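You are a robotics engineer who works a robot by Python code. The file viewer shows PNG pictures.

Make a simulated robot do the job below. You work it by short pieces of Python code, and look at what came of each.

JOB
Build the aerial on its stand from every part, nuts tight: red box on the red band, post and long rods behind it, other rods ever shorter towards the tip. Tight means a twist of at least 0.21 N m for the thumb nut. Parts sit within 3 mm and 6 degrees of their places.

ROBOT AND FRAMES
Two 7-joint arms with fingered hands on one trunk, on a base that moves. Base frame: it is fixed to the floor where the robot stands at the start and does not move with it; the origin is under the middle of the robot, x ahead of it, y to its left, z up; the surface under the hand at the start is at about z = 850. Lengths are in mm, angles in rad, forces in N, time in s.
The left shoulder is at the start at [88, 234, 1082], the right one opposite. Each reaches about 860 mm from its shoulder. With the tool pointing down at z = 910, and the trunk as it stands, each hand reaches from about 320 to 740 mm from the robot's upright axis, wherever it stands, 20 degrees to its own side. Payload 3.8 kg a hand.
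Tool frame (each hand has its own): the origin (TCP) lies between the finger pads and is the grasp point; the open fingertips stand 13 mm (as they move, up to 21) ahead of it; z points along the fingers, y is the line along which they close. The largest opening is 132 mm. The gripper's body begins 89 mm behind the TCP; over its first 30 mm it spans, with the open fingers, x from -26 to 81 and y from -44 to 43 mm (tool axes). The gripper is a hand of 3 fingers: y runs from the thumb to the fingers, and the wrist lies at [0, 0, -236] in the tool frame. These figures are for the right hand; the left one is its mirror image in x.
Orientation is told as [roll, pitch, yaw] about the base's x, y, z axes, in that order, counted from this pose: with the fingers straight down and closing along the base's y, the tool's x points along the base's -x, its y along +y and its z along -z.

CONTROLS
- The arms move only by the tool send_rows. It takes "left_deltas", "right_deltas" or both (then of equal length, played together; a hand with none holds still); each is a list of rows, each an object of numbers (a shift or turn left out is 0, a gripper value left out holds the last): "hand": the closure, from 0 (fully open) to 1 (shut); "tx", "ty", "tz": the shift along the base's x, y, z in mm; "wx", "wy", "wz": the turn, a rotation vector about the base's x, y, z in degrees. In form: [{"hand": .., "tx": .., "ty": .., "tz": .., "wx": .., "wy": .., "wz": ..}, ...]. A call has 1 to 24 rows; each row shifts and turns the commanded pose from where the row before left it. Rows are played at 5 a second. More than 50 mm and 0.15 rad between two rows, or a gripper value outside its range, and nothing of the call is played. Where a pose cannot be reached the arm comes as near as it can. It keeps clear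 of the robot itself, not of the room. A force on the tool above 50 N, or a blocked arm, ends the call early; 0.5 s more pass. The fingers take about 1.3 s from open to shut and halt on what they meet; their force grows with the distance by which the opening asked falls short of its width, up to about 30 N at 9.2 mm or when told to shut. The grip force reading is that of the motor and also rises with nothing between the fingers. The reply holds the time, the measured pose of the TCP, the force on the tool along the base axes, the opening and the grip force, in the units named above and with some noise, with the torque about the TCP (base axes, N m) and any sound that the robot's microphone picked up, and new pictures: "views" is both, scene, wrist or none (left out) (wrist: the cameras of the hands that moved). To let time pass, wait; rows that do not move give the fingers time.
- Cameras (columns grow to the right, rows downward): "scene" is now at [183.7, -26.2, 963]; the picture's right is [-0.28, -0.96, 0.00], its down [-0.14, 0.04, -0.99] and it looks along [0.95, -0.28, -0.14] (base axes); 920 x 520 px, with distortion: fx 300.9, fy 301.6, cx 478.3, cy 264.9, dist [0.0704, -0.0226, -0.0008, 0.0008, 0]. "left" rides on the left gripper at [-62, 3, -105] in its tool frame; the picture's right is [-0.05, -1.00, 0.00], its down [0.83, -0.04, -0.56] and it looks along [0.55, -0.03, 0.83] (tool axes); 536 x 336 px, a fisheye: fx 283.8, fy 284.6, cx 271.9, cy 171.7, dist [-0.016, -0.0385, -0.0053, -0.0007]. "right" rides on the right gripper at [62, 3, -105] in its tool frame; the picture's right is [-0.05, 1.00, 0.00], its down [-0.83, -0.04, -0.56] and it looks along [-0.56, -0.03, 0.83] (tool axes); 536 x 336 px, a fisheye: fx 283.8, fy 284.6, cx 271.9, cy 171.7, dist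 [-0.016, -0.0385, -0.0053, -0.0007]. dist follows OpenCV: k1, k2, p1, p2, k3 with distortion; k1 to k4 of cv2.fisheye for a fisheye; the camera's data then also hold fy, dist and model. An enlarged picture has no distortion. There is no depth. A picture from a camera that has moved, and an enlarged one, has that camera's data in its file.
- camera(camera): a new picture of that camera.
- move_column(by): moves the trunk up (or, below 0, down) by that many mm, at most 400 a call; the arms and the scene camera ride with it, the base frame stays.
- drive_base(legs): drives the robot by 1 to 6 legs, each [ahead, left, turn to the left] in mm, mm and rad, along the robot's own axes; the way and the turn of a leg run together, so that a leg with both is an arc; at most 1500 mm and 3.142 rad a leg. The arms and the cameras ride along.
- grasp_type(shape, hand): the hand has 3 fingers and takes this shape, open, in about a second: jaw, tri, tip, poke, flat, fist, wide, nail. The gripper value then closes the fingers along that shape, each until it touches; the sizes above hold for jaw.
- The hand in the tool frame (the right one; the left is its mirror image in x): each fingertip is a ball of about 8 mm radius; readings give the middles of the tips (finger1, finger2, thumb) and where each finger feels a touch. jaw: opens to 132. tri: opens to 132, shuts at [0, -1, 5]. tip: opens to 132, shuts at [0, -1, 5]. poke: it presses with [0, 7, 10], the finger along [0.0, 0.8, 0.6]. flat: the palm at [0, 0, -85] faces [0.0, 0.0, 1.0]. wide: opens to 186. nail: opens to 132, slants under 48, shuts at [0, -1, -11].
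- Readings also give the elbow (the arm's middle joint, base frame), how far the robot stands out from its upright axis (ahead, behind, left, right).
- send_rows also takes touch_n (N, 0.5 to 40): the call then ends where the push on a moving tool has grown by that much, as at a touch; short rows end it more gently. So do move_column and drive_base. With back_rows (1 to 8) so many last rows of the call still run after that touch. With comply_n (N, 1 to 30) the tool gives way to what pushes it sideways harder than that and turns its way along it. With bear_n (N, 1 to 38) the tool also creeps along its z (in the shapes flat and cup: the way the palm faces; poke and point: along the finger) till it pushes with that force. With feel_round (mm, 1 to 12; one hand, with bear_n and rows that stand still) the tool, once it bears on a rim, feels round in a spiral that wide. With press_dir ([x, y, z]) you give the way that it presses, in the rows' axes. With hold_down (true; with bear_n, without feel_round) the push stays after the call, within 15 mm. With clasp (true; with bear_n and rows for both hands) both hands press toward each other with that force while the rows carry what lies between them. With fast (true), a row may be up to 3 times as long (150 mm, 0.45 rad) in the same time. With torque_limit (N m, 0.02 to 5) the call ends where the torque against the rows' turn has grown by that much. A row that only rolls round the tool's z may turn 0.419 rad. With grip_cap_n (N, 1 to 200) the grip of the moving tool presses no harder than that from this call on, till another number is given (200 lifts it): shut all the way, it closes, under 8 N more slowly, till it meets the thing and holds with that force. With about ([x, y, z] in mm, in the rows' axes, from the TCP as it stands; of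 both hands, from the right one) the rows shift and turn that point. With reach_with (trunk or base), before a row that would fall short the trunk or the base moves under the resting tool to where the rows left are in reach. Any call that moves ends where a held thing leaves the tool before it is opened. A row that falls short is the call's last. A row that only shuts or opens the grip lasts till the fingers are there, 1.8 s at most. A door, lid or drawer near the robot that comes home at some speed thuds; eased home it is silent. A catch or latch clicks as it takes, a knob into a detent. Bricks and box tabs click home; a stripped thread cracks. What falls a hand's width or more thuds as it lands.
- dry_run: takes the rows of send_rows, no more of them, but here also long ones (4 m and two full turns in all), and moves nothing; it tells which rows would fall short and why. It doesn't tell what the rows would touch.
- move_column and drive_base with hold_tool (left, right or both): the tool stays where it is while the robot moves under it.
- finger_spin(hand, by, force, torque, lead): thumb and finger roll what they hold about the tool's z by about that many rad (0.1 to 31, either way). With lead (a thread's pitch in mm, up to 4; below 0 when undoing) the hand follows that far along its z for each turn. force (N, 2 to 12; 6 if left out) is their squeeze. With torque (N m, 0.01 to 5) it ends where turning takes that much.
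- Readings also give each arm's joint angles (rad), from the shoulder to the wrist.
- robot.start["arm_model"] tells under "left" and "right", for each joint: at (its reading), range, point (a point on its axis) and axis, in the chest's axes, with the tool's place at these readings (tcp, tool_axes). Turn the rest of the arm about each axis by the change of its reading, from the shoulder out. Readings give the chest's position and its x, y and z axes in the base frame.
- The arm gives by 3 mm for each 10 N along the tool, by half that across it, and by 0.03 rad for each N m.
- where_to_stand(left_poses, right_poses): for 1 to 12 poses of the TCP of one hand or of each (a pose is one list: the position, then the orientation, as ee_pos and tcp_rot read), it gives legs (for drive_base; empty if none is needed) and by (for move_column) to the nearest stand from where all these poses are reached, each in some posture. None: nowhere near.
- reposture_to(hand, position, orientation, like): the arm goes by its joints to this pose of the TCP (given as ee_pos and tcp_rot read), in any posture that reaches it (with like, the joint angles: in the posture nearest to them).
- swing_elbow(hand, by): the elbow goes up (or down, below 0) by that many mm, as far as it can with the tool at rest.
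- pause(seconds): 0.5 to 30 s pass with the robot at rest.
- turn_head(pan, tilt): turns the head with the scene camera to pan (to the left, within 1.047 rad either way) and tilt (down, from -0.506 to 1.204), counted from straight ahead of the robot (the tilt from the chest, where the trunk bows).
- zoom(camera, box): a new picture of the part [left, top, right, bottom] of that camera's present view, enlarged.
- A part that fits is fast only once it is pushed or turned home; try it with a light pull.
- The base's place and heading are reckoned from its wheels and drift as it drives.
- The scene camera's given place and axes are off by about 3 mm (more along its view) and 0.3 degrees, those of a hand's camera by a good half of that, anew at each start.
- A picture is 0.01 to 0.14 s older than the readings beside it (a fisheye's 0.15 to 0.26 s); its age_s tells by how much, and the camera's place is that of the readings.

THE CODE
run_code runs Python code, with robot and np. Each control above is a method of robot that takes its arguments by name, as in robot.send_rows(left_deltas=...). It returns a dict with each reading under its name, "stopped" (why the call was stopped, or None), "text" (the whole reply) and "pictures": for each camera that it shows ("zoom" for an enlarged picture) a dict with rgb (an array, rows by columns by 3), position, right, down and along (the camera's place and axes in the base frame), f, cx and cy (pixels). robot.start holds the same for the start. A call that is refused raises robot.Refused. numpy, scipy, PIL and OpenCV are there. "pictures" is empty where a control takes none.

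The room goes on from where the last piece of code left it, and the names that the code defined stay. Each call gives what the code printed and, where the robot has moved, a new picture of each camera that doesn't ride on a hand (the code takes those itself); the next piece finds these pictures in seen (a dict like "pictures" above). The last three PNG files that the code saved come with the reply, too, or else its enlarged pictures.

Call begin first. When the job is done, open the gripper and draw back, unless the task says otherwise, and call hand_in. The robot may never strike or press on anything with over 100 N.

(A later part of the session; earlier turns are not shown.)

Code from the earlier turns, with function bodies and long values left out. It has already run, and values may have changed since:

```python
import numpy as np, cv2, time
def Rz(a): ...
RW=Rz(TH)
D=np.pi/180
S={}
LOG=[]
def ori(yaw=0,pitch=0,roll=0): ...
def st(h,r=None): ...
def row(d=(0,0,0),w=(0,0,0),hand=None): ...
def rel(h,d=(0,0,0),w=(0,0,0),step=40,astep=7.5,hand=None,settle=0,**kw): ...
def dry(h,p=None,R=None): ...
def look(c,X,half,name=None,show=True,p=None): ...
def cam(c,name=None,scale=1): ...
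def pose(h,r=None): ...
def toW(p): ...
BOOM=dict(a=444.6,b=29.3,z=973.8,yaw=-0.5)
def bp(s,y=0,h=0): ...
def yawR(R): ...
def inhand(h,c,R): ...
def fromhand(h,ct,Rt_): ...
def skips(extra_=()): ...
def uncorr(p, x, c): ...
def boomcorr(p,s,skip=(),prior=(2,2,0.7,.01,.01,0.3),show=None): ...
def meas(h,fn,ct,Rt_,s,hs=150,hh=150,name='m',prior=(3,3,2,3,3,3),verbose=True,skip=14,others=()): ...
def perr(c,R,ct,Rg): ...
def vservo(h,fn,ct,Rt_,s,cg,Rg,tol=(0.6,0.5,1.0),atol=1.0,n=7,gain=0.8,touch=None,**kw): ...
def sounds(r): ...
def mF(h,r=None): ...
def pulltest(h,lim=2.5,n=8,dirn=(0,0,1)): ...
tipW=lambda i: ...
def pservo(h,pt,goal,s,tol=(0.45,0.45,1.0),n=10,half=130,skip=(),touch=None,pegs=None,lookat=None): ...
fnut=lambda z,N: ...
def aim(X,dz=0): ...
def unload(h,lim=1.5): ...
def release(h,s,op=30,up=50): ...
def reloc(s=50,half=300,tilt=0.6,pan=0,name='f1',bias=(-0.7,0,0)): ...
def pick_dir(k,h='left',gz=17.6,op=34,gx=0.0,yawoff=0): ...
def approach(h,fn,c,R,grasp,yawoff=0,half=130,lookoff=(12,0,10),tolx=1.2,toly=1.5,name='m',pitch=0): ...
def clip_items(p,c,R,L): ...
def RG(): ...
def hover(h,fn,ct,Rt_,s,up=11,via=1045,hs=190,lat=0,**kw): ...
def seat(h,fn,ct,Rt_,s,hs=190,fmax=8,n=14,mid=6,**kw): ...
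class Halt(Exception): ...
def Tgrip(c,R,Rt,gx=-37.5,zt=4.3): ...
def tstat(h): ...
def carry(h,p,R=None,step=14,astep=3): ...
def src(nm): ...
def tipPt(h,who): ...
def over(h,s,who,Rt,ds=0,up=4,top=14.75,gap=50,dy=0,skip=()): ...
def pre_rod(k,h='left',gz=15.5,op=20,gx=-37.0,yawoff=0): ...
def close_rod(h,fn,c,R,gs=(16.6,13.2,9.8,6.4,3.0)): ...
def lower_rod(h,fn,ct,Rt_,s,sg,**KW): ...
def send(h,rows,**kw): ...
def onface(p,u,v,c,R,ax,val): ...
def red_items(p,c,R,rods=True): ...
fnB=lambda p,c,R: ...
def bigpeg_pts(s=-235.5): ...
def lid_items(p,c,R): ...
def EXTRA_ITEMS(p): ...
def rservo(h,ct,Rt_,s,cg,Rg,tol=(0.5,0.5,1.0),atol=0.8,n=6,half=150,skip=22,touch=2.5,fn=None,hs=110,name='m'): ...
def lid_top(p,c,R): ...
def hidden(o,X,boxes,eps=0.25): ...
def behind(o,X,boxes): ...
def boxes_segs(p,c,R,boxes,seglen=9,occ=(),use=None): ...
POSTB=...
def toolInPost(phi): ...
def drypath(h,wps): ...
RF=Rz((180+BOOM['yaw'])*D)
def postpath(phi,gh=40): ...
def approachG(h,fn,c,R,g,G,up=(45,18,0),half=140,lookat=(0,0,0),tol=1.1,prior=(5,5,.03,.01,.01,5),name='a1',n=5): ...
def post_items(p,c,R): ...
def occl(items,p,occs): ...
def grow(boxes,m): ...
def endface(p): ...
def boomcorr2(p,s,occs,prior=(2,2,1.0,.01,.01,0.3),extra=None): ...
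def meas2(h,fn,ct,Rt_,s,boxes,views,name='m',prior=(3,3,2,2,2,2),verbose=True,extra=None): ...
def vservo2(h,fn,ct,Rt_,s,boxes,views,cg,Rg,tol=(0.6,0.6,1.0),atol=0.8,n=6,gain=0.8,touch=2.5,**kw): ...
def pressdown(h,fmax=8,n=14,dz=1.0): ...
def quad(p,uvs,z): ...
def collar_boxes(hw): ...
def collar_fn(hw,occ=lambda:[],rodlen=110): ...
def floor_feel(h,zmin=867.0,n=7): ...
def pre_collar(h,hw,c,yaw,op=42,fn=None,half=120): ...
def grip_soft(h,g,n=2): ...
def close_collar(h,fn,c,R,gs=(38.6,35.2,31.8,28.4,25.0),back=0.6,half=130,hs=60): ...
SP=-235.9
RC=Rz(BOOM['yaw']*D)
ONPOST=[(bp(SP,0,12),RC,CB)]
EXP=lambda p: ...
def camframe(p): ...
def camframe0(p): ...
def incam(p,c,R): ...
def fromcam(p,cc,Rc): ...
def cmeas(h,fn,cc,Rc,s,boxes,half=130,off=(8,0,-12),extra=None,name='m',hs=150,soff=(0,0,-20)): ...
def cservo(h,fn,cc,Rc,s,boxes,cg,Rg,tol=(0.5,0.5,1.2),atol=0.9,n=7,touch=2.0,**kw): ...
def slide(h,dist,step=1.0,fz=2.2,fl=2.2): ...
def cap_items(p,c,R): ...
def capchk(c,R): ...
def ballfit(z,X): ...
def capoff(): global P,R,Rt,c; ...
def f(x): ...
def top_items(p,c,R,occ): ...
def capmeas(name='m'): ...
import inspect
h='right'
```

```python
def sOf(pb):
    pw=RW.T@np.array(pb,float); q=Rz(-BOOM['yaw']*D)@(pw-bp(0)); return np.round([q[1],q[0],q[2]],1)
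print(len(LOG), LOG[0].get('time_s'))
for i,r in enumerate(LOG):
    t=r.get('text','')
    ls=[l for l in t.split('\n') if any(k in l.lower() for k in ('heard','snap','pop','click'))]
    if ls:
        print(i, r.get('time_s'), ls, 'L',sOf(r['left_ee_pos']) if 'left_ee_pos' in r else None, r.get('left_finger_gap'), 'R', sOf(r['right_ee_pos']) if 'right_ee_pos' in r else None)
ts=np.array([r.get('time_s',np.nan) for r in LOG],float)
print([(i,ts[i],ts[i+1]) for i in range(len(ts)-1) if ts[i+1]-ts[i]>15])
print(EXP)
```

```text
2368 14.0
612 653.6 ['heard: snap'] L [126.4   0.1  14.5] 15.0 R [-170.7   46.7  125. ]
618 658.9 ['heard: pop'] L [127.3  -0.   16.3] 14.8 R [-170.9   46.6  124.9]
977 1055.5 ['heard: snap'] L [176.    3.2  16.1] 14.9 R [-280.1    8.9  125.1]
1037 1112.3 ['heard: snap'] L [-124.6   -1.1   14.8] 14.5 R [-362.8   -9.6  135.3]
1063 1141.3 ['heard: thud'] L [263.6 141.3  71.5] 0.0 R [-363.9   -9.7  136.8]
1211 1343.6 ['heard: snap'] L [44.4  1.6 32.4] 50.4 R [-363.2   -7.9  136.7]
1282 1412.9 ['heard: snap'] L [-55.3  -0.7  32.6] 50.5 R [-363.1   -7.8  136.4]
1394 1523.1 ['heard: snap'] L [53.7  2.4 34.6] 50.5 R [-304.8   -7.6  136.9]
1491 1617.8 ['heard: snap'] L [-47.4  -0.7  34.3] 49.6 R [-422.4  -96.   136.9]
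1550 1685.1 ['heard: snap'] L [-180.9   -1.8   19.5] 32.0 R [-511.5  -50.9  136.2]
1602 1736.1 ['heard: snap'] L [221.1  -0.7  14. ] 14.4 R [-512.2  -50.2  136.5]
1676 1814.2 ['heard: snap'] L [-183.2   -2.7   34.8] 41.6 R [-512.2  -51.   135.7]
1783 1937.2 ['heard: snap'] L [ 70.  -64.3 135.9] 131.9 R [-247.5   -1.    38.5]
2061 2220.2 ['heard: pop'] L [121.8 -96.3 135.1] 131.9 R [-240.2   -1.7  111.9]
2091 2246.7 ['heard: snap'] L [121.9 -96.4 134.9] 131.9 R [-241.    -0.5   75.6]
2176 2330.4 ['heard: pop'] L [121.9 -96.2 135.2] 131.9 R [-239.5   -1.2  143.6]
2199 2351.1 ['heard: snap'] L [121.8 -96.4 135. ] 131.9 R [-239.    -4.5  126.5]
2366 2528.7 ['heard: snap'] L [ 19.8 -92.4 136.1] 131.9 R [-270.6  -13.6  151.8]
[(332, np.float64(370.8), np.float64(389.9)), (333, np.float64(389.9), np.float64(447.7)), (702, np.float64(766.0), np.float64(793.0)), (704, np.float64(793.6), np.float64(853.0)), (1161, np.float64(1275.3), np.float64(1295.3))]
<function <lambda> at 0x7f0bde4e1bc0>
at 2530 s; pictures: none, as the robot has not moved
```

```python
for i in range(600,690):
    r=LOG[i]
    ls=[l for l in r['text'].split('\n') if 'heard' in l.lower()]
    print(i,r.get('time_s'),sOf(r['left_ee_pos']) if 'left_ee_pos' in r else None,r.get('left_finger_gap'),r.get('left_mean force') or ('c',r.get('left_contact_force')),ls,r.get('stopped'))
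```

```text
600 643.1 [127.5   1.5  24.3] 14.9 [-0.19, 0.03, -0.21] [] None
601 643.8 [126.    0.3  25.2] 14.9 [-0.33, 0.01, -0.68] [] None
602 644.3 [126.1   0.4  25.1] 14.9 [-0.3, 0.12, -0.43] [] None
603 645.9 [127.5   0.5  20.5] 14.9 [-0.06, -0.37, -0.02] [] None
604 646.7 [126.8   0.7  19.3] 14.9 [0.06, 0.31, -0.34] [] None
605 647.2 [126.8   0.7  19.3] 14.9 [-0.04, -0.31, 0.19] [] None
606 648.2 [126.1   0.5  18. ] 14.9 [0.07, -0.04, 0.4] [] None
607 649.1 [126.8   0.2  17.4] 14.9 [-0.2, 0.12, -0.28] [] None
608 650.0 [126.6   0.   15.9] 14.9 [0.19, -0.25, -0.28] [] None
609 650.9 [126.3   1.1  15.4] 14.9 [-0.27, 0.1, -0.55] [] None
610 651.8 [126.3   1.1  15.4] 14.9 [-0.02, -0.32, -0.35] [] None
611 652.7 [126.2   0.5  14.3] 14.9 [0.28, -0.13, 2.59] [] None
612 653.6 [126.4   0.1  14.5] 15.0 [1.36, -0.03, 3.58] ['heard: snap'] None
613 654.5 [126.4   0.   14.5] 15.0 [2.35, 1.08, 3.18] [] None
614 655.4 [126.4   0.   14.7] 14.8 [2.57, 0.53, 1.09] [] None
615 656.3 [127.  -1.  15.] 14.8 [3.22, 0.2, -0.76] [] None
616 657.2 [127.1  -1.4  15.1] 14.8 [2.01, -0.53, -2.16] [] None
617 658.1 [127.   -1.3  15.4] 14.8 [0.53, -0.56, -5.43] [] None
618 658.9 [127.3  -0.   16.3] 14.8 ('c', [0.4, 0.2, 0.2]) ['heard: pop'] None
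619 660.5 [127.2  -0.1  16.3] 33.0 [0.12, -0.12, -0.21] [] None
620 661.9 [126.9   1.4  66.4] 33.0 ('c', [0.2, -0.1, -0.2]) [] None
621 662.4 [126.9   1.3  65.9] 33.0 [0.06, 0.16, 0.13] [] None
622 664.3 [370.2 114.2  77.2] 33.0 ('c', [-0.3, 0.0, 0.7]) [] None
623 665.6 [370.2 114.2  76.9] 4.9 [0.13, 0.07, -0.15] [] None
624 667.7 [549.1 342.8 -13.2] 5.1 ('c', [-0.1, -0.3, -0.2]) [] None
625 669.0 [551.9 341.6 -78. ] 5.1 ('c', [0.7, 0.8, -0.1]) [] None
626 669.5 [551.7 343.1 -79.5] 5.1 ('c', [-0.4, -0.3, -0.2]) [] None
627 670.0 [549.6 342.6 -79.2] 5.1 ('c', [-0.9, 0.2, 0.0]) [] None
628 670.5 [549.7 342.6 -79.1] 5.1 [-0.25, -0.17, -0.18] [] None
629 672.0 [549.8 342.6 -79.2] 5.1 ('c', [0.2, 0.7, 0.3]) [] None
630 675.1 [548.  342.1 -99.4] 4.7 ('c', [-0.1, 0.2, 1.6]) [] stopped in row 13 (left hand): the force on the tool changed by as much as was asked; the commanded pose now lies on the row's line, as far along as the tool got
631 678.2 [ 545.1  313.3 -100.5] 5.2 ('c', [2.4, -0.9, 2.7]) [] None
632 683.2 [532.9 232.8 -99.2] 5.2 ('c', [2.1, -1.2, 4.1]) [] None
633 684.9 [533.1 231.8 -40.3] 5.1 ('c', [0.0, 0.6, -0.1]) [] None
634 685.8 [533.4 231.8 -40.6] 132.0 ('c', [-0.2, -0.5, -0.9]) [] None
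635 688.2 [533.4 231.8 -40.8] 29.5 [-0.22, -0.09, -0.13] [] None
636 691.3 [542.  224.7 -39.1] 29.4 ('c', [0.1, 0.1, -0.3]) [] None
637 692.3 [543.6 227.7 -95.2] 29.4 ('c', [0.6, 0.0, 0.4]) [] None
638 693.0 [543.6 227.3 -95.5] 29.4 [0.15, 0.17, -0.13] [] None
639 694.3 [ 542.4  226.  -113. ] 29.4 ('c', [0.9, -0.4, -0.1]) [] None
640 695.0 [ 544.   225.6 -116.3] 29.4 ('c', [-0.2, -1.0, 0.2]) [] None
641 695.6 [ 541.1  227.6 -116.2] 29.4 ('c', [-0.6, 0.3, -0.1]) [] None
642 696.1 [ 541.5  226.1 -115.5] 29.4 ('c', [-1.1, -0.6, -0.4]) [] None
643 696.6 [ 542.6  227.5 -114.9] 29.4 ('c', [-0.3, 0.1, 1.3]) [] None
644 698.8 [ 542.5  225.5 -123.7] 28.8 [-0.11, 0.09, 1.11] [] None
645 700.8 [ 542.4  225.4 -123.9] 6.7 [0.17, 0.2, 3.07] [] None
646 701.8 [541.9 226.5 -98.5] 6.1 ('c', [-0.2, 0.6, -1.0]) [] None
647 702.3 [541.9 226.8 -98.5] 6.1 [0.01, -0.45, 0.08] [] None
648 704.2 [532.5 211.   65.1] 5.8 ('c', [0.7, 0.1, -0.5]) [] None
649 708.4 [39.3  2.  54.9] 5.4 ('c', [-0.3, 0.4, -0.7]) [] None
650 710.1 [39.2  2.  54.8] 5.4 ('c', [0.1, 1.0, -0.4]) [] None
651 711.3 [32.3  0.3 25.4] 6.0 ('c', [0.2, 0.5, 0.7]) [] None
652 712.0 [32.5  0.2 25.4] 5.9 [-0.26, -0.14, 0.15] [] None
653 713.8 [48.3  2.8 14.9] 5.6 [-0.25, 0.02, 0.16] [] None
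654 714.3 [48.2  2.8 15. ] 5.6 [0.27, -0.08, 0.01] [] None
655 715.1 [50.8  1.6 12.3] 5.2 [-0.38, -0.34, 0.21] [] None
656 715.6 [50.6  1.5 12.2] 5.2 [-0.26, -0.07, -0.14] [] None
657 716.4 [49.9  1.7 10.8] 5.2 [0.0, 0.15, -0.12] [] None
658 716.9 [49.9  1.7 10.8] 5.2 [-0.27, 0.22, 0.09] [] None
659 717.7 [50.1  1.6 10.1] 5.2 [0.37, -0.51, 0.14] [] None
660 718.2 [50.3  1.6 10.1] 5.2 [0.06, -0.16, 0.02] [] None
661 719.0 [50.5  1.  10.8] 5.5 [-0.36, 0.24, -0.09] [] None
662 719.6 [50.5  1.  10.9] 5.5 [-0.08, 0.16, 0.16] [] None
663 720.3 [50.5  1.  10.8] 5.1 [0.18, -0.3, -0.33] [] None
664 720.8 [50.5  1.1 10.8] 5.1 [-0.22, 0.17, 0.0] [] None
665 722.2 [50.6  1.   5.5] 5.1 [-0.31, -0.12, -0.38] [] None
666 723.8 [51.3  0.3  0.8] 5.1 [-0.11, -0.25, -0.21] [] None
667 725.8 [51.3  0.4  0.9] 22.7 [0.0, 0.12, 0.11] [] None
668 727.6 [49.5  1.4 57.8] 22.7 ('c', [0.4, 0.1, 0.1]) [] None
669 728.1 [49.5  1.5 57.7] 22.7 [0.27, 0.19, -0.04] [] None
670 730.1 [311.  116.   64.9] 22.7 ('c', [-0.3, 0.5, 0.0]) [] None
671 731.0 [310.5 115.7  64.7] 124.9 ('c', [1.2, -0.1, 0.0]) [] None
672 733.2 [310.5 115.7  64.7] 44.8 [-0.08, -0.06, -0.09] [] None
673 734.1 [325.8 148.7   6.5] 44.9 ('c', [0.5, -0.2, 0.3]) [] None
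674 735.3 [328.6 152.3 -68.8] 44.9 ('c', [-1.1, 0.1, 0.3]) [] None
675 736.0 [328.9 152.  -68.8] 44.9 [-0.4, 0.22, -0.22] [] None
676 736.9 [328.9 152.1 -68.7] 38.1 [-0.05, -0.2, -0.05] [] None
677 738.1 [328.7 149.8 -81.5] 39.3 ('c', [0.6, -0.1, -0.3]) [] None
678 738.6 [331.2 151.3 -82.3] 39.3 ('c', [-0.2, -0.5, -0.5]) [] None
679 739.1 [329.6 150.9 -82.9] 39.3 ('c', [0.4, 0.1, 0.8]) [] None
680 739.6 [329.9 151.5 -82.2] 39.3 ('c', [0.4, 0.1, 0.1]) [] None
681 740.1 [330.2 149.8 -81.9] 39.3 ('c', [-0.3, -0.1, 0.0]) [] None
682 740.6 [330.3 149.8 -81.9] 39.3 ('c', [0.4, 0.5, 0.1]) [] None
683 741.8 [328.7 151.9 -95.2] 39.3 ('c', [0.8, 0.1, 0.1]) [] None
684 742.3 [328.9 152.  -95. ] 39.3 [0.07, -0.08, -0.14] [] None
685 744.5 [328.9 152.  -94.9] 18.8 [-0.15, -0.05, 0.2] [] None
686 746.0 [330.3 153.2 -53.6] 19.0 ('c', [0.4, 0.7, -0.4]) [] None
687 746.5 [330.2 153.2 -53.9] 17.8 [-0.35, -0.12, -0.54] [] None
688 748.1 [326.8 153.5  87.4] 17.4 ('c', [0.1, -0.3, -0.2]) [] None
689 751.2 [47.8  0.3 82.2] 17.4 ('c', [-0.5, -0.5, 0.3]) [] None
at 2530 s; pictures: none, as the robot has not moved
```

```python
from scipy.spatial.transform import Rotation as Rot
R0=np.array([[-1,0,0],[0,1,0],[0,0,-1.]])
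def Rof(rpy): return Rot.from_euler('xyz',rpy).as_matrix()@R0
def touches(r,h):
    t=r.get(h+'_touch'); out=[]
    if t is None: return out
    if isinstance(t,str): return [t]
    for x in t:
        if x is None or isinstance(x,str): continue
        out.append(sOf(np.array(r[h+'_ee_pos'])+Rof(r[h+'_tcp_rot'])@np.array(x,float)))
    return out
for i in (612,977,1037,1211,1282,1394,1491,1550,1602,1676):
    print(i,touches(LOG[i],'left'))
print('pushes after 618:')
for i in range(619,1780):
    r=LOG[i]; F=r.get('left_mean force')
    if F is not None and F[2]>2.0 and 'left_ee_pos' in r:
        q=sOf(r['left_ee_pos'])
        if abs(q[1])<40 and q[2]>0: print(i,q,F,touches(r,'left'))
```

```text
612 [array([135. ,  10.8,  11.1]), array([135.7, -11.9,   9.6]), array([117.5,  -0.3,  10.1])]
977 [array([186.1,  14.1,  10.8]), array([185.6,  -7.5,  11.3]), array([168.5,   3.5,  12.6])]
1037 [array([-116.1,   10.8,   11.3]), array([-115.2,  -13.2,   10.7]), array([-133.5,   -1. ,   10.5])]
1211 [array([77.9, 12.3, 15.7]), array([75.4, -9.4, 15.1])]
1282 [array([-23.1,  12.5,  16.1]), array([-25.5, -10.3,  15.9])]
1394 [array([17.9,  1.6, 16.1])]
1491 [array([-83.1,  -2.5,  14.8])]
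1550 [array([-162.9,   10.5,   14.6]), array([-163.4,  -13.5,   14.4]), array([-199.6,   -1.6,   15.5])]
1602 [array([230.1,  11. ,  10.1]), array([230.1, -11. ,   9.4]), array([212.4,  -1.8,  10.5])]
1676 []
pushes after 618:
956 [176.5  -1.7  14.1] [-0.02, -0.9, 2.05] [array([184.7,  10.7,   9.7]), array([186.4, -13.2,  10.1]), array([166.5,  -1.7,   9.6])]
957 [176.8  -1.8  13.8] [-0.01, 0.15, 4.78] [array([186. ,  11.4,   9.2]), array([185.8, -12.6,   9.7]), array([166.8,  -1.6,   8.9])]
958 [176.9  -1.8  13.8] [-0.17, -1.36, 4.93] [array([186. ,  10. ,   8.4]), array([185.9, -13. ,   9. ]), array([166.7,  -2.2,   8.5])]
959 [176.8  -1.8  13.6] [-0.45, -1.31, 6.94] [array([187.3,  11. ,   8.8]), array([186.9, -12.5,   9.1]), array([166.4,  -2.2,   8.4])]
960 [176.6  -1.8  13.5] [-0.44, -1.09, 9.27] [array([186. ,  10.2,   8.2]), array([186.2, -12.1,   9.1]), array([166.3,  -0.9,   8.1])]
961 [176.5  -1.8  13.4] [-0.76, -0.22, 11.94] [array([185.8,   9.8,   7.4]), array([186.4, -12.4,   8.4]), array([166.2,  -1.5,   7.6])]
962 [176.6  -1.8  13.5] [-0.98, -1.25, 9.32] [array([185.8,  10.3,   8.5]), array([186.8, -13. ,   9.7]), array([167.1,  -1.4,   8. ])]
963 [176.6  -1.8  13.5] [-0.6, -1.12, 6.68] [array([185.6,  10.1,   8.4]), array([186.4, -12.8,   9.9]), array([166.3,  -1.9,   8.6])]
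964 [176.8  -1.9  13.6] [-0.75, -2.42, 3.74] [array([186.3,  10.3,   8.6]), array([186.6, -11.8,   9.3]), array([167. ,  -2.1,   9.2])]
965 [176.8  -1.9  13.7] [-0.49, -2.2, 2.66] [array([185.9,   9.6,   8.8]), array([186.2, -13.1,   8.9]), array([168.5,  -2.7,   9.2])]
967 [177.   -1.4  14.4] [0.0, -0.38, 2.28] [array([197.4,  10.2,  -0. ]), array([153.6,   1.4,   0.2])]
977 [176.    3.2  16.1] [0.21, 0.51, 2.98] [array([186.1,  14.1,  10.8]), array([185.6,  -7.5,  11.3]), array([168.5,   3.5,  12.6])]
1037 [-124.6   -1.1   14.8] [-0.11, -0.15, 2.84] [array([-116.1,   10.8,   11.3]), array([-115.2,  -13.2,   10.7]), array([-133.5,   -1. ,   10.5])]
1211 [44.4  1.6 32.4] [-0.69, 0.31, 2.31] [array([77.9, 12.3, 15.7]), array([75.4, -9.4, 15.1])]
1282 [-55.3  -0.7  32.6] [0.98, 0.25, 6.68] [array([-23.1,  12.5,  16.1]), array([-25.5, -10.3,  15.9])]
1394 [53.7  2.4 34.6] [-0.83, -0.57, 5.0] [array([17.9,  1.6, 16.1])]
1548 [-180.6   -1.7   19.4] [-0.44, 0.05, 2.56] [array([-162.5,   10.5,   14.5]), array([-161.8,  -13.2,   14.3]), array([-199. ,   -1.8,   15.7])]
1549 [-180.4   -1.6   19.4] [-0.96, -1.36, 2.22] [array([-162.5,   10.2,   14.3]), array([-162.4,  -14.1,   14.6]), array([-198.3,   -2.4,   15. ])]
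1550 [-180.9   -1.8   19.5] [-1.87, 0.4, 5.13] [array([-162.9,   10.5,   14.6]), array([-163.4,  -13.5,   14.4]), array([-199.6,   -1.6,   15.5])]
1551 [-180.9   -1.9   19.5] [-0.86, 0.21, 5.0] [array([-162.4,    9.6,   14.4]), array([-163. ,  -14.6,   15. ]), array([-198.5,   -2.5,   15.3])]
1552 [-180.9   -1.9   19.5] [-0.23, 0.32, 4.88] [array([-162.7,    9.8,   14.5]), array([-162.1,  -13.8,   15. ]), array([-198.6,   -1.5,   15. ])]
1553 [-181.2   -1.8   19.7] [-0.66, 2.55, 3.17] [array([-163. ,    8.9,   14.2]), array([-163. ,  -13.5,   14.9]), array([-198.6,   -1.7,   15.6])]
1554 [-182.1   -1.3   19.8] [-0.3, 2.62, 2.6] [array([-163.8,   10.8,   14.9]), array([-163.6,  -12.8,   14.8]), array([-200. ,   -1.4,   16.2])]
1602 [221.1  -0.7  14. ] [-0.26, 1.89, 2.67] [array([230.1,  11. ,  10.1]), array([230.1, -11. ,   9.4]), array([212.4,  -1.8,  10.5])]
1668 [-181.3   -3.3   32.2] [0.44, 1.45, 3.55] [array([-163.1,    7.8,   27.1]), array([-163.2,  -15.4,   27.7]), array([-199.7,   -2.5,   27.9])]
1669 [-181.2   -3.4   32.1] [0.58, 1.4, 4.35] [array([-163.4,    7.2,   27.2]), array([-163.6,  -15.9,   27. ]), array([-199. ,   -3.2,   28. ])]
1670 [-181.2   -3.4   31.9] [0.6, 1.35, 5.95] [array([-162.9,    8.4,   26.7]), array([-163.8,  -15.2,   26.3]), array([-199.1,   -2.5,   28. ])]
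1671 [-181.2   -3.4   32.1] [1.02, 0.73, 4.74] [array([-163.2,    7.3,   27.6]), array([-163.6,  -16. ,   27. ]), array([-199.3,   -3.1,   28.2])]
1672 [-181.2   -3.4   32.1] [0.06, 0.73, 4.01] [array([-162.7,    7.7,   26.9]), array([-163.5,  -15.7,   26.7]), array([-199.7,   -2.9,   27.9])]
1673 [-181.2   -3.4   32.3] [0.5, 0.9, 2.78] [array([-162.6,    7.4,   26.8]), array([-163.1,  -15.1,   28. ]), array([-199.4,   -3.3,   28.1])]
1689 [-181.2   -2.3   47.4] [0.67, 0.59, 2.99] [array([-171.7,    9.9,   33.1]), array([-170.9,  -13.6,   32.7])]
1690 [-179.2   -1.6   45.7] [0.86, 1.41, 6.41] [array([-171. ,   10.2,   31.1]), array([-170.2,  -14.2,   31.9])]
1691 [-179.5   -1.8   46. ] [0.72, 0.85, 6.54] [array([-171.9,    8.9,   31.4]), array([-170.4,  -13.5,   31.7])]
1692 [-179.6   -1.7   46.1] [0.53, 0.14, 8.66] [array([-170.7,    9.4,   31.8]), array([-170.7,  -13.7,   31.9])]
1693 [-179.6   -1.7   45.9] [-0.53, 1.54, 12.93] [array([-170.2,   10.2,   31.3]), array([-169.9,  -13.1,   31.4])]
1694 [-182.    -2.3   45.4] [-0.5, 1.82, 10.21] [array([-171.6,   10.2,   29.7]), array([-171.4,  -12.7,   30. ])]
1695 [-181.7   -2.3   45.3] [0.62, 1.18, 8.18] [array([-171.8,    8.1,   28.6]), array([-171.8,  -15. ,   30.4])]
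1696 [-181.8   -2.3   45. ] [0.69, 1.25, 5.92] [array([-172.3,    8.8,   30.8])]
1697 [-181.7   -2.3   45. ] [0.73, 0.62, 2.16] [array([-172. ,    8.6,   31.2])]
at 2530 s; pictures: none, as the robot has not moved
```

```python
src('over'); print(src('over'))
try:
    rel('right',(0,-80,30),step=20)
    st('right'); st('left')
except Halt as e: print('HALT',e)
aim(bp(125,0,0))
z=look('scene',bp(125,0,5),70,'z0')
p=cam('left','l0',2)
```

```text
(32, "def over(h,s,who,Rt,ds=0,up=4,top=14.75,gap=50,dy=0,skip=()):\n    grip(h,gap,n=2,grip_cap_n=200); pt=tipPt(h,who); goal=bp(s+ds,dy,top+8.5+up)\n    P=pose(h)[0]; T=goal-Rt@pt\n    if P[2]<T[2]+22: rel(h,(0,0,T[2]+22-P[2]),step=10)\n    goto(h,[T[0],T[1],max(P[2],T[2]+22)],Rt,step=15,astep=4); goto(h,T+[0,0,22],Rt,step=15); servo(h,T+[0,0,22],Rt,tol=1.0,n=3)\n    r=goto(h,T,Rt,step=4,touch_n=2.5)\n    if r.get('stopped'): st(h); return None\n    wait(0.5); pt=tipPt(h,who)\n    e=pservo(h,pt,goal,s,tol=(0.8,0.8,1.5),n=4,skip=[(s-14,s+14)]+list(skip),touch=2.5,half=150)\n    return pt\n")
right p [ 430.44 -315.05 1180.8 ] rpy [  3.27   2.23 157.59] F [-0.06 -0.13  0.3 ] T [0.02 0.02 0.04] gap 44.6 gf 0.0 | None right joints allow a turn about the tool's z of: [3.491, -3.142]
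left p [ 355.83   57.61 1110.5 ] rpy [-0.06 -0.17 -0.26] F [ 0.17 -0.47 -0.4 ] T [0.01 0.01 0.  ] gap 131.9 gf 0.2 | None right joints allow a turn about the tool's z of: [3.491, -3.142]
at 2533 s; pictures: scene, z0.png, l0.png
```

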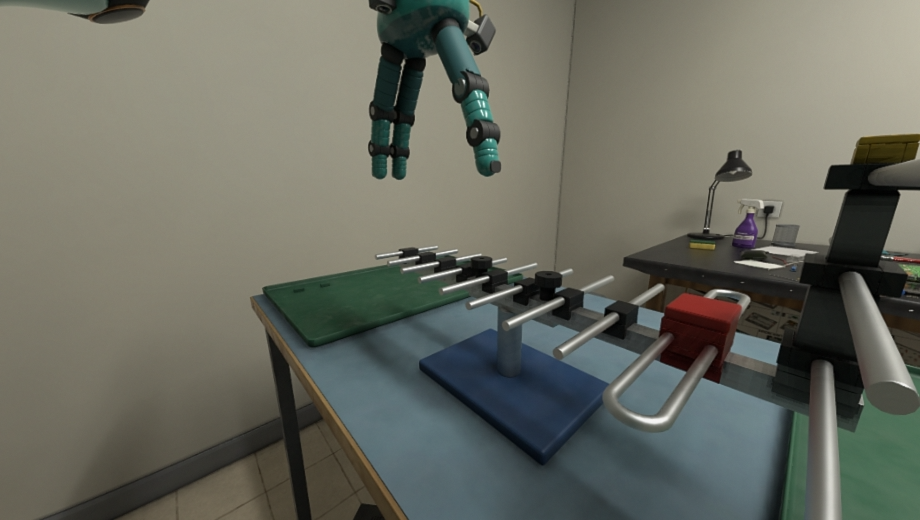

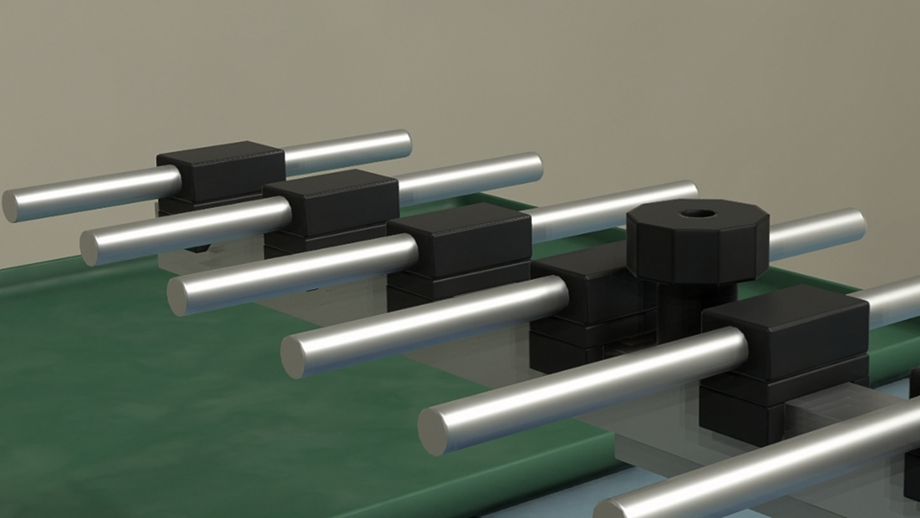

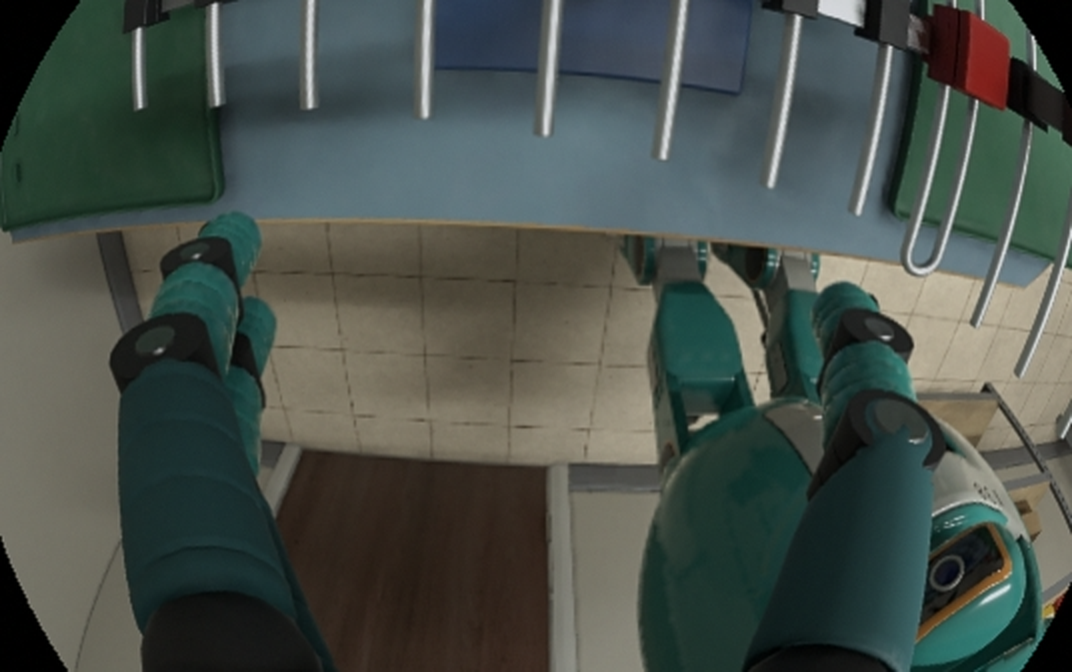

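```python
for i in (1211,1282,1394,1491):
    r=LOG[i]; Rw=RW.T@Rof(r['left_tcp_rot']); print(i,np.round(np.degrees(Rot.from_matrix(Rw@R0.T).as_euler('xyz')),1), r['robot x, y, heading'], r['left_fingertips'], r['trunk travel left (down, up)'])
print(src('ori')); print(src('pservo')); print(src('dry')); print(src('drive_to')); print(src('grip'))
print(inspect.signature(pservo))
```

```text
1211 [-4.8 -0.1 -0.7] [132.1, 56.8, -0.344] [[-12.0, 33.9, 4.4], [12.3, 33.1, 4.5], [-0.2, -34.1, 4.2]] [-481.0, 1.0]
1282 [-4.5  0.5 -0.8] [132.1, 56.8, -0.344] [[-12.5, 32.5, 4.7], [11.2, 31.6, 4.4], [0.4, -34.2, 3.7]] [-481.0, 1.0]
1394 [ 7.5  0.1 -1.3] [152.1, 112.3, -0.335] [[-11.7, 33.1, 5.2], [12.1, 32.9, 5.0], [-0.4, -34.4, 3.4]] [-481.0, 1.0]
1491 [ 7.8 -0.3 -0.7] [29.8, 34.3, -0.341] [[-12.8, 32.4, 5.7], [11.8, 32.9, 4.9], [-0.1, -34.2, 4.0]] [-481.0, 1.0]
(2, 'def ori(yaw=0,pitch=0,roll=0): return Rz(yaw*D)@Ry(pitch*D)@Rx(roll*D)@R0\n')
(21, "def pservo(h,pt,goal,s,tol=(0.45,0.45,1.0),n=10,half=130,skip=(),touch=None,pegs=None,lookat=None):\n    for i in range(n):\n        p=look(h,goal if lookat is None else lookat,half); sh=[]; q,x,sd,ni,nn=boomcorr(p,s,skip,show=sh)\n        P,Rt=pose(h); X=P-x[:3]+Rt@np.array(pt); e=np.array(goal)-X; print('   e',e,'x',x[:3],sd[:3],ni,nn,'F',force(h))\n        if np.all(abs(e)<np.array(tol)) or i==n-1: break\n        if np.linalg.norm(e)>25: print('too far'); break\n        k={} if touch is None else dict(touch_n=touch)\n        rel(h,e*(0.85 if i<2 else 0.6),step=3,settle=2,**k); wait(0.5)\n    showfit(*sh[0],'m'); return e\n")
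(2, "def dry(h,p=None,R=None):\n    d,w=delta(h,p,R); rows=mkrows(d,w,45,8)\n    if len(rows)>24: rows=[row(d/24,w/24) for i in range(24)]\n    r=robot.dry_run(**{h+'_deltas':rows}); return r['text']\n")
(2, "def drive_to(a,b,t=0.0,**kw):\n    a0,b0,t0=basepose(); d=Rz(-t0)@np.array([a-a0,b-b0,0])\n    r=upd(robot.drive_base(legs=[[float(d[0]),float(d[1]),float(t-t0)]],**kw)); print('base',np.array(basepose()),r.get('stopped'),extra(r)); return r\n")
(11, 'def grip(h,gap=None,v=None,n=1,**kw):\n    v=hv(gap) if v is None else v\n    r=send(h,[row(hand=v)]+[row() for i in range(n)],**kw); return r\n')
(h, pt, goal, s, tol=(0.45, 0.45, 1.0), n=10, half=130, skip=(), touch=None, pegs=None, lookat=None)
at 2533 s; pictures: none, as the robot has not moved
```

```python
h='left'
Rt=ori(-0.7,0,8)
print(dry(h,bp(160,0,70),Rt))
try:
    pt=over(h,125,'thumb',Rt,ds=3,up=7,skip=[(61,89),(161,189),(211,239),(30,61),(11,39)])
    st(h)
    P,R=pose(h); print(sOf(RW@(P+R@tipPt(h,'thumb'))), sOf(RW@(P+R@tipPt(h,'fingers'))))
except Halt as e: print('HALT',e)
z=look('scene',bp(135,0,15),45,'z0')
z=look('left',bp(135,0,15),110,'z1')
```

```text
every row is in reach
left fingertips at the last pose, as now bent (base frame): [[515.0, 93.0, 1048.0], [492.0, 101.0, 1049.0], [453.0, -42.0, 1030.0]]
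   e [ 3.15 -0.57  0.85] x [2.56 0.12 1.13] [0.09 0.09 0.16] 114 120 F [-0.16 -0.16  0.5 ]
   e [-0.39 -1.35 -1.43] x [ 1.92  1.09 -0.45] [0.09 0.09 0.15] 114 127 F [-0.48  0.15 -0.7 ]
   e [1.29 0.45 1.35] x [1.48 0.77 1.12] [0.09 0.08 0.15] 111 124 F [ 0.79  0.17 -0.6 ]
   e [-0.6   0.62 -0.53] x [ 2.04 -0.    0.04] [0.09 0.08 0.14] 116 123 F [-0.34 -0.54 -0.4 ]
left p [ 449.29  190.83 1013.4 ] rpy [ 7.85  0.06 -0.66] F [-0.34 -0.54 -0.4 ] T [-0.02  0.03 -0.01] gap 50.1 gf 0.1 | None left_mean force: [0.12, -0.25, -0.11] | right_mean force: [0.07, 0.07, 0.07]
[127.4   2.6  30.8] [194.4   2.9  38.6]
at 2547 s; pictures: scene, m.png, z0.png, z1.png
```

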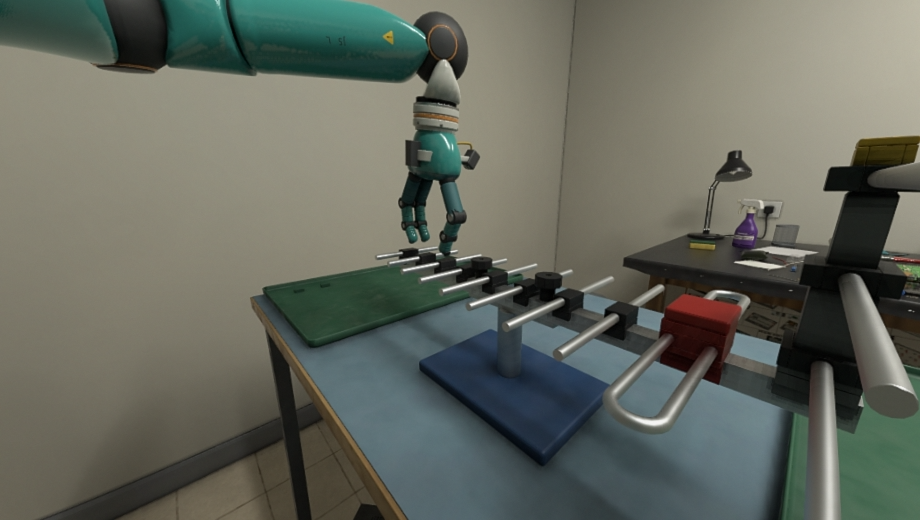

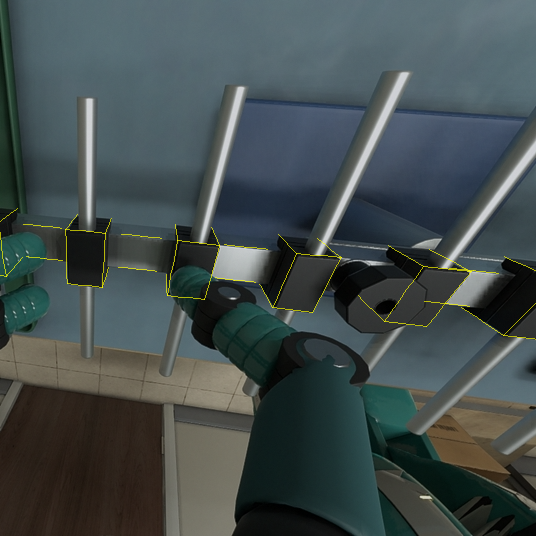

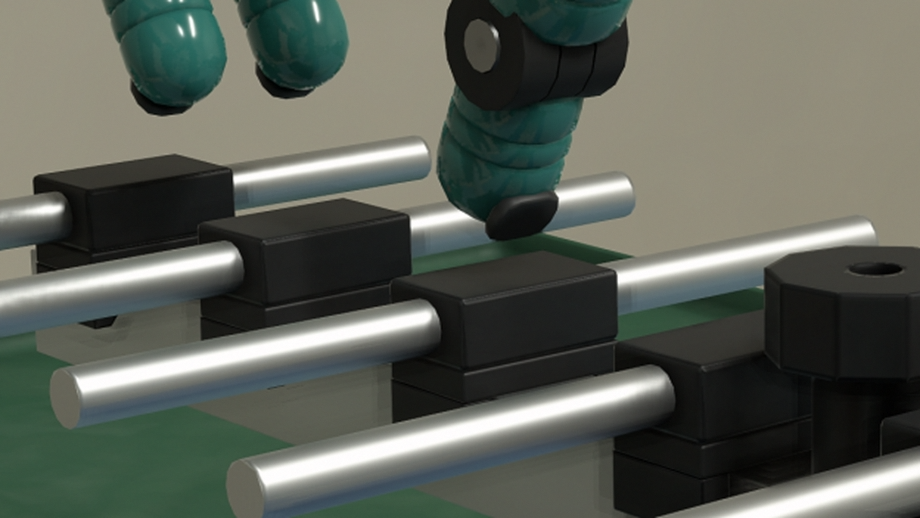

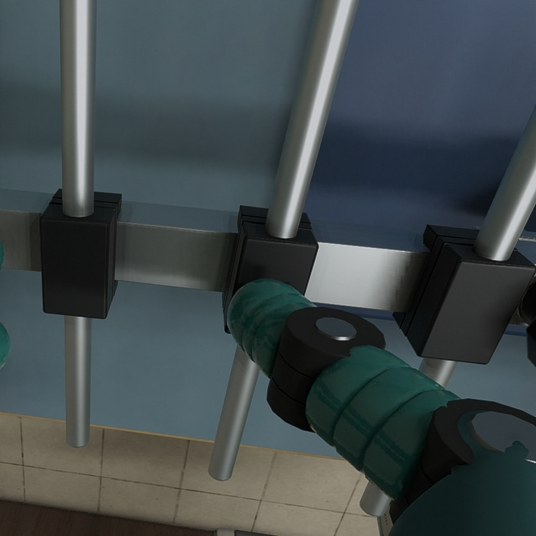

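```python
try:
    sn=pressdown(h,8.0,16,dz=0.9)
    print(sn, touches(S,'left'))
except Halt as e: print('HALT',e)
st(h)
z=look('scene',bp(135,0,15),45,'z0')
```

```text
5 F [ 0.02 -0.11  1.9 ] [] [None, None, [0.7, -38.9, 13.4]]
   >>> 2553.8 ['heard: snap']
6 F [0.42 0.28 4.62] ['heard: snap'] [None, None, [0.0, -37.0, 14.1]]
True [array([120.2,  -0.1,  15.4])]
left p [ 449.21  191.65 1008.5 ] rpy [ 7.68  0.   -0.6 ] F [-0.45  0.37  4.4 ] T [-0.15  0.02 -0.02] gap 50.7 gf 0.1 | None left_mean force: [0.49, 0.12, 4.62] | left_touch: [-, -, [0.0, -37.0, 14.1]] | right_mean force: [0.3, 0.11, 0.21] | left joints allow a turn about the tool's z of: [1.92, -4.014] | heard: snap
at 2554 s; pictures: scene, z0.png
```

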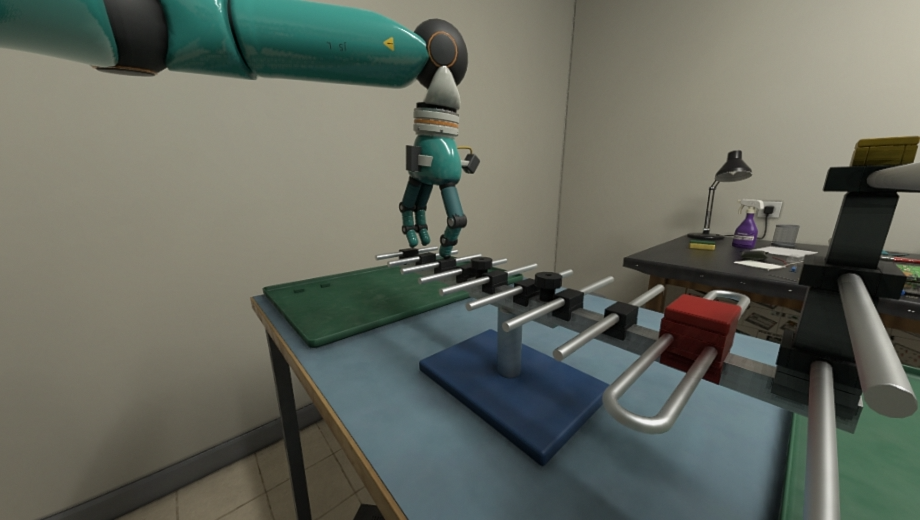

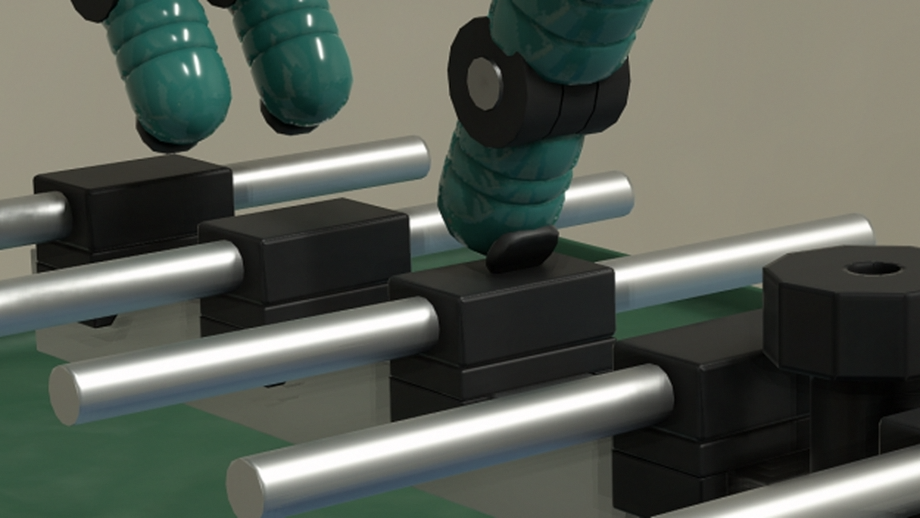

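```python
try:
    send(h,[row((0,0,10)),row((0,0,25)),row((0,0,30)),row(),row()])
    st(h)
except Halt as e: print('HALT',e)
for i in (977,1037,1211,1282,1394,1491,1550,1602,1676):
    print('snap',i)
    for j in range(i+1,i+13):
        r=LOG[j]; F=r.get('left_mean force') or r.get('left_contact_force')
        q=sOf(r['left_ee_pos']); print('    ',j,q,r['left_finger_gap'],F,'touch' if r.get('left_touch') else '')
        if q[2]>55: break
for i,r in enumerate(LOG):
    t=r.get('text','')
    if any(k in t for k in('rolled','torque against','turning takes')) or (r.get('stopped') and 'torque' in r['stopped']):
        print(i,r.get('time_s'),r.get('stopped'),[l for l in t.split('\n') if 'roll' in l], r.get('left_ft_torque'), r.get('right_ft_torque'))
```

```text
left p [ 447.78  190.3  1073.4 ] rpy [ 7.96  0.06 -0.83] F [-0.3   0.85  0.3 ] T [-0.02 -0.03  0.03] gap 50.6 gf 0.0 | None left_mean force: [-0.37, -0.19, 0.23] | right_mean force: [-0.29, 0.21, -0.46] | left joints allow a turn about the tool's z of: [1.92, -4.014]
snap 977
     978 [175.9   3.2  16.2] 14.9 [0.7, 2.22, 1.03] touch
     979 [175.9   3.2  16.4] 14.7 [0.71, 2.4, 0.23] touch
     980 [175.8   3.   16.4] 14.7 [2.81, 2.01, -0.12] touch
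     981 [175.9   3.   16.4] 14.7 [2.36, 1.75, 0.11] touch
     982 [175.9   2.9  16.6] 14.7 [2.76, 1.7, -2.32] touch
     983 [175.9   2.9  16.5] 14.7 [2.4, 1.9, -0.8] touch
     984 [175.2   0.8  18.7] 29.6 [1.09, 0.85, -0.49] 
     985 [173.6   1.9  68.7] 29.6 [0.8, 0.0, 0.5] 
snap 1037
     1038 [-124.6   -1.2   14.9] 14.5 [-0.13, -0.51, 0.98] touch
     1039 [-124.9   -1.3   14.9] 14.7 [1.44, 0.83, -0.01] touch
     1040 [-125.1   -1.4   15.1] 14.6 [2.39, 1.3, -2.29] touch
     1041 [-125.    -1.3   15. ] 14.6 [1.5, 1.0, -0.3] touch
     1042 [-124.9   -1.3   14.6] 30.8 [0.32, 0.35, 0.19] 
     1043 [-126.7   -2.1   65.8] 30.8 [0.5, -0.7, 0.3] 
snap 1211
     1212 [43.3 -0.1 38.8] 50.4 [0.1, -0.4, 0.1] 
     1213 [43.2 -0.2 84.9] 50.4 [-0.4, -0.4, -0.7] 
snap 1282
     1283 [-55.6  -1.3  37.8] 50.7 [0.3, 0.1, 1.1] 
     1284 [-57.2  -0.5  88.6] 50.8 [-0.3, 0.3, -0.3] 
snap 1394
     1395 [54.1  1.2 39.7] 51.0 [-0.7, 0.4, 0.2] 
     1396 [53.6  2.  88.3] 50.2 [-0.8, 0.2, -0.8] 
snap 1491
     1492 [-45.8  -0.3  39.7] 49.2 [-0.4, -0.9, 0.5] 
     1493 [-46.1  -1.7  88.8] 49.2 [-0.6, 0.3, -0.1] 
snap 1550
     1551 [-180.9   -1.9   19.5] 32.0 [-0.86, 0.21, 5.0] touch
     1552 [-180.9   -1.9   19.5] 32.0 [-0.23, 0.32, 4.88] touch
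     1553 [-181.2   -1.8   19.7] 31.7 [-0.66, 2.55, 3.17] touch
     1554 [-182.1   -1.3   19.8] 31.6 [-0.3, 2.62, 2.6] touch
     1555 [-182.1   -1.5   20. ] 31.6 [0.77, 2.27, 0.5] touch
     1556 [-182.1   -1.5   20. ] 31.6 [1.02, 2.74, 0.66] touch
     1557 [-182.    -1.5   20.3] 31.6 [0.48, 0.53, -2.01] touch
     1558 [-182.    -1.5   20.3] 31.6 [0.03, 0.45, -3.08] touch
     1559 [-182.1   -1.4   20.3] 31.6 [-0.4, 1.3, -2.8] touch
     1560 [-182.    -2.9   20.6] 36.6 [1.0, 1.39, -1.5] touch
     1561 [-182.1   -2.9   20.8] 41.7 [0.49, 0.2, -0.25] 
     1562 [-181.6   -2.1   45.4] 41.8 [0.6, 0.0, 0.7] 
snap 1602
     1603 [221.   -0.6  14.1] 14.3 [-1.01, 2.25, 0.8] touch
     1604 [221.1  -0.5  14.3] 14.3 [-0.84, 2.28, -1.81] touch
     1605 [221.1  -0.4  14.3] 14.3 [-0.68, 2.44, -2.04] touch
     1606 [221.1  -0.4  14.3] 14.3 [-0.7, 1.9, -1.6] touch
     1607 [218.5   0.3  16.9] 31.2 [-0.25, 0.76, -0.27] 
     1608 [220.9   0.2  68.4] 31.2 [-0.5, -0.3, 0.6] 
snap 1676
     1677 [-182.    -4.7   55.3] 41.6 [0.2, -0.6, -0.5] 
333 389.9 None ['fingers rolled: 6.301'] [0.02, -0.02, 0.03] [0.03, 0.0, -0.01]
334 447.7 None ['fingers rolled: 16.005'] [0.03, 0.0, -0.02] [0.05, -0.01, 0.01]
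352 471.1 stopped in row 23 (left hand): the torque grew by the amount asked; the commanded pose is now the measured one [] [0.02, -0.02, 0.04] [-0.01, 0.01, -0.01]
703 793.0 None ['fingers rolled: 6.301'] [-0.04, -0.02, -0.02] [0.01, 0.01, -0.01]
705 853.0 None ['fingers rolled: 16.005'] [-0.02, -0.03, -0.01] [0.03, -0.01, -0.01]
721 872.6 stopped in row 20 (left hand): the torque grew by the amount asked; the commanded pose is now the measured one [] [0.04, -0.05, 0.07] [-0.02, -0.02, 0.01]
at 2555 s; pictures: scene
```

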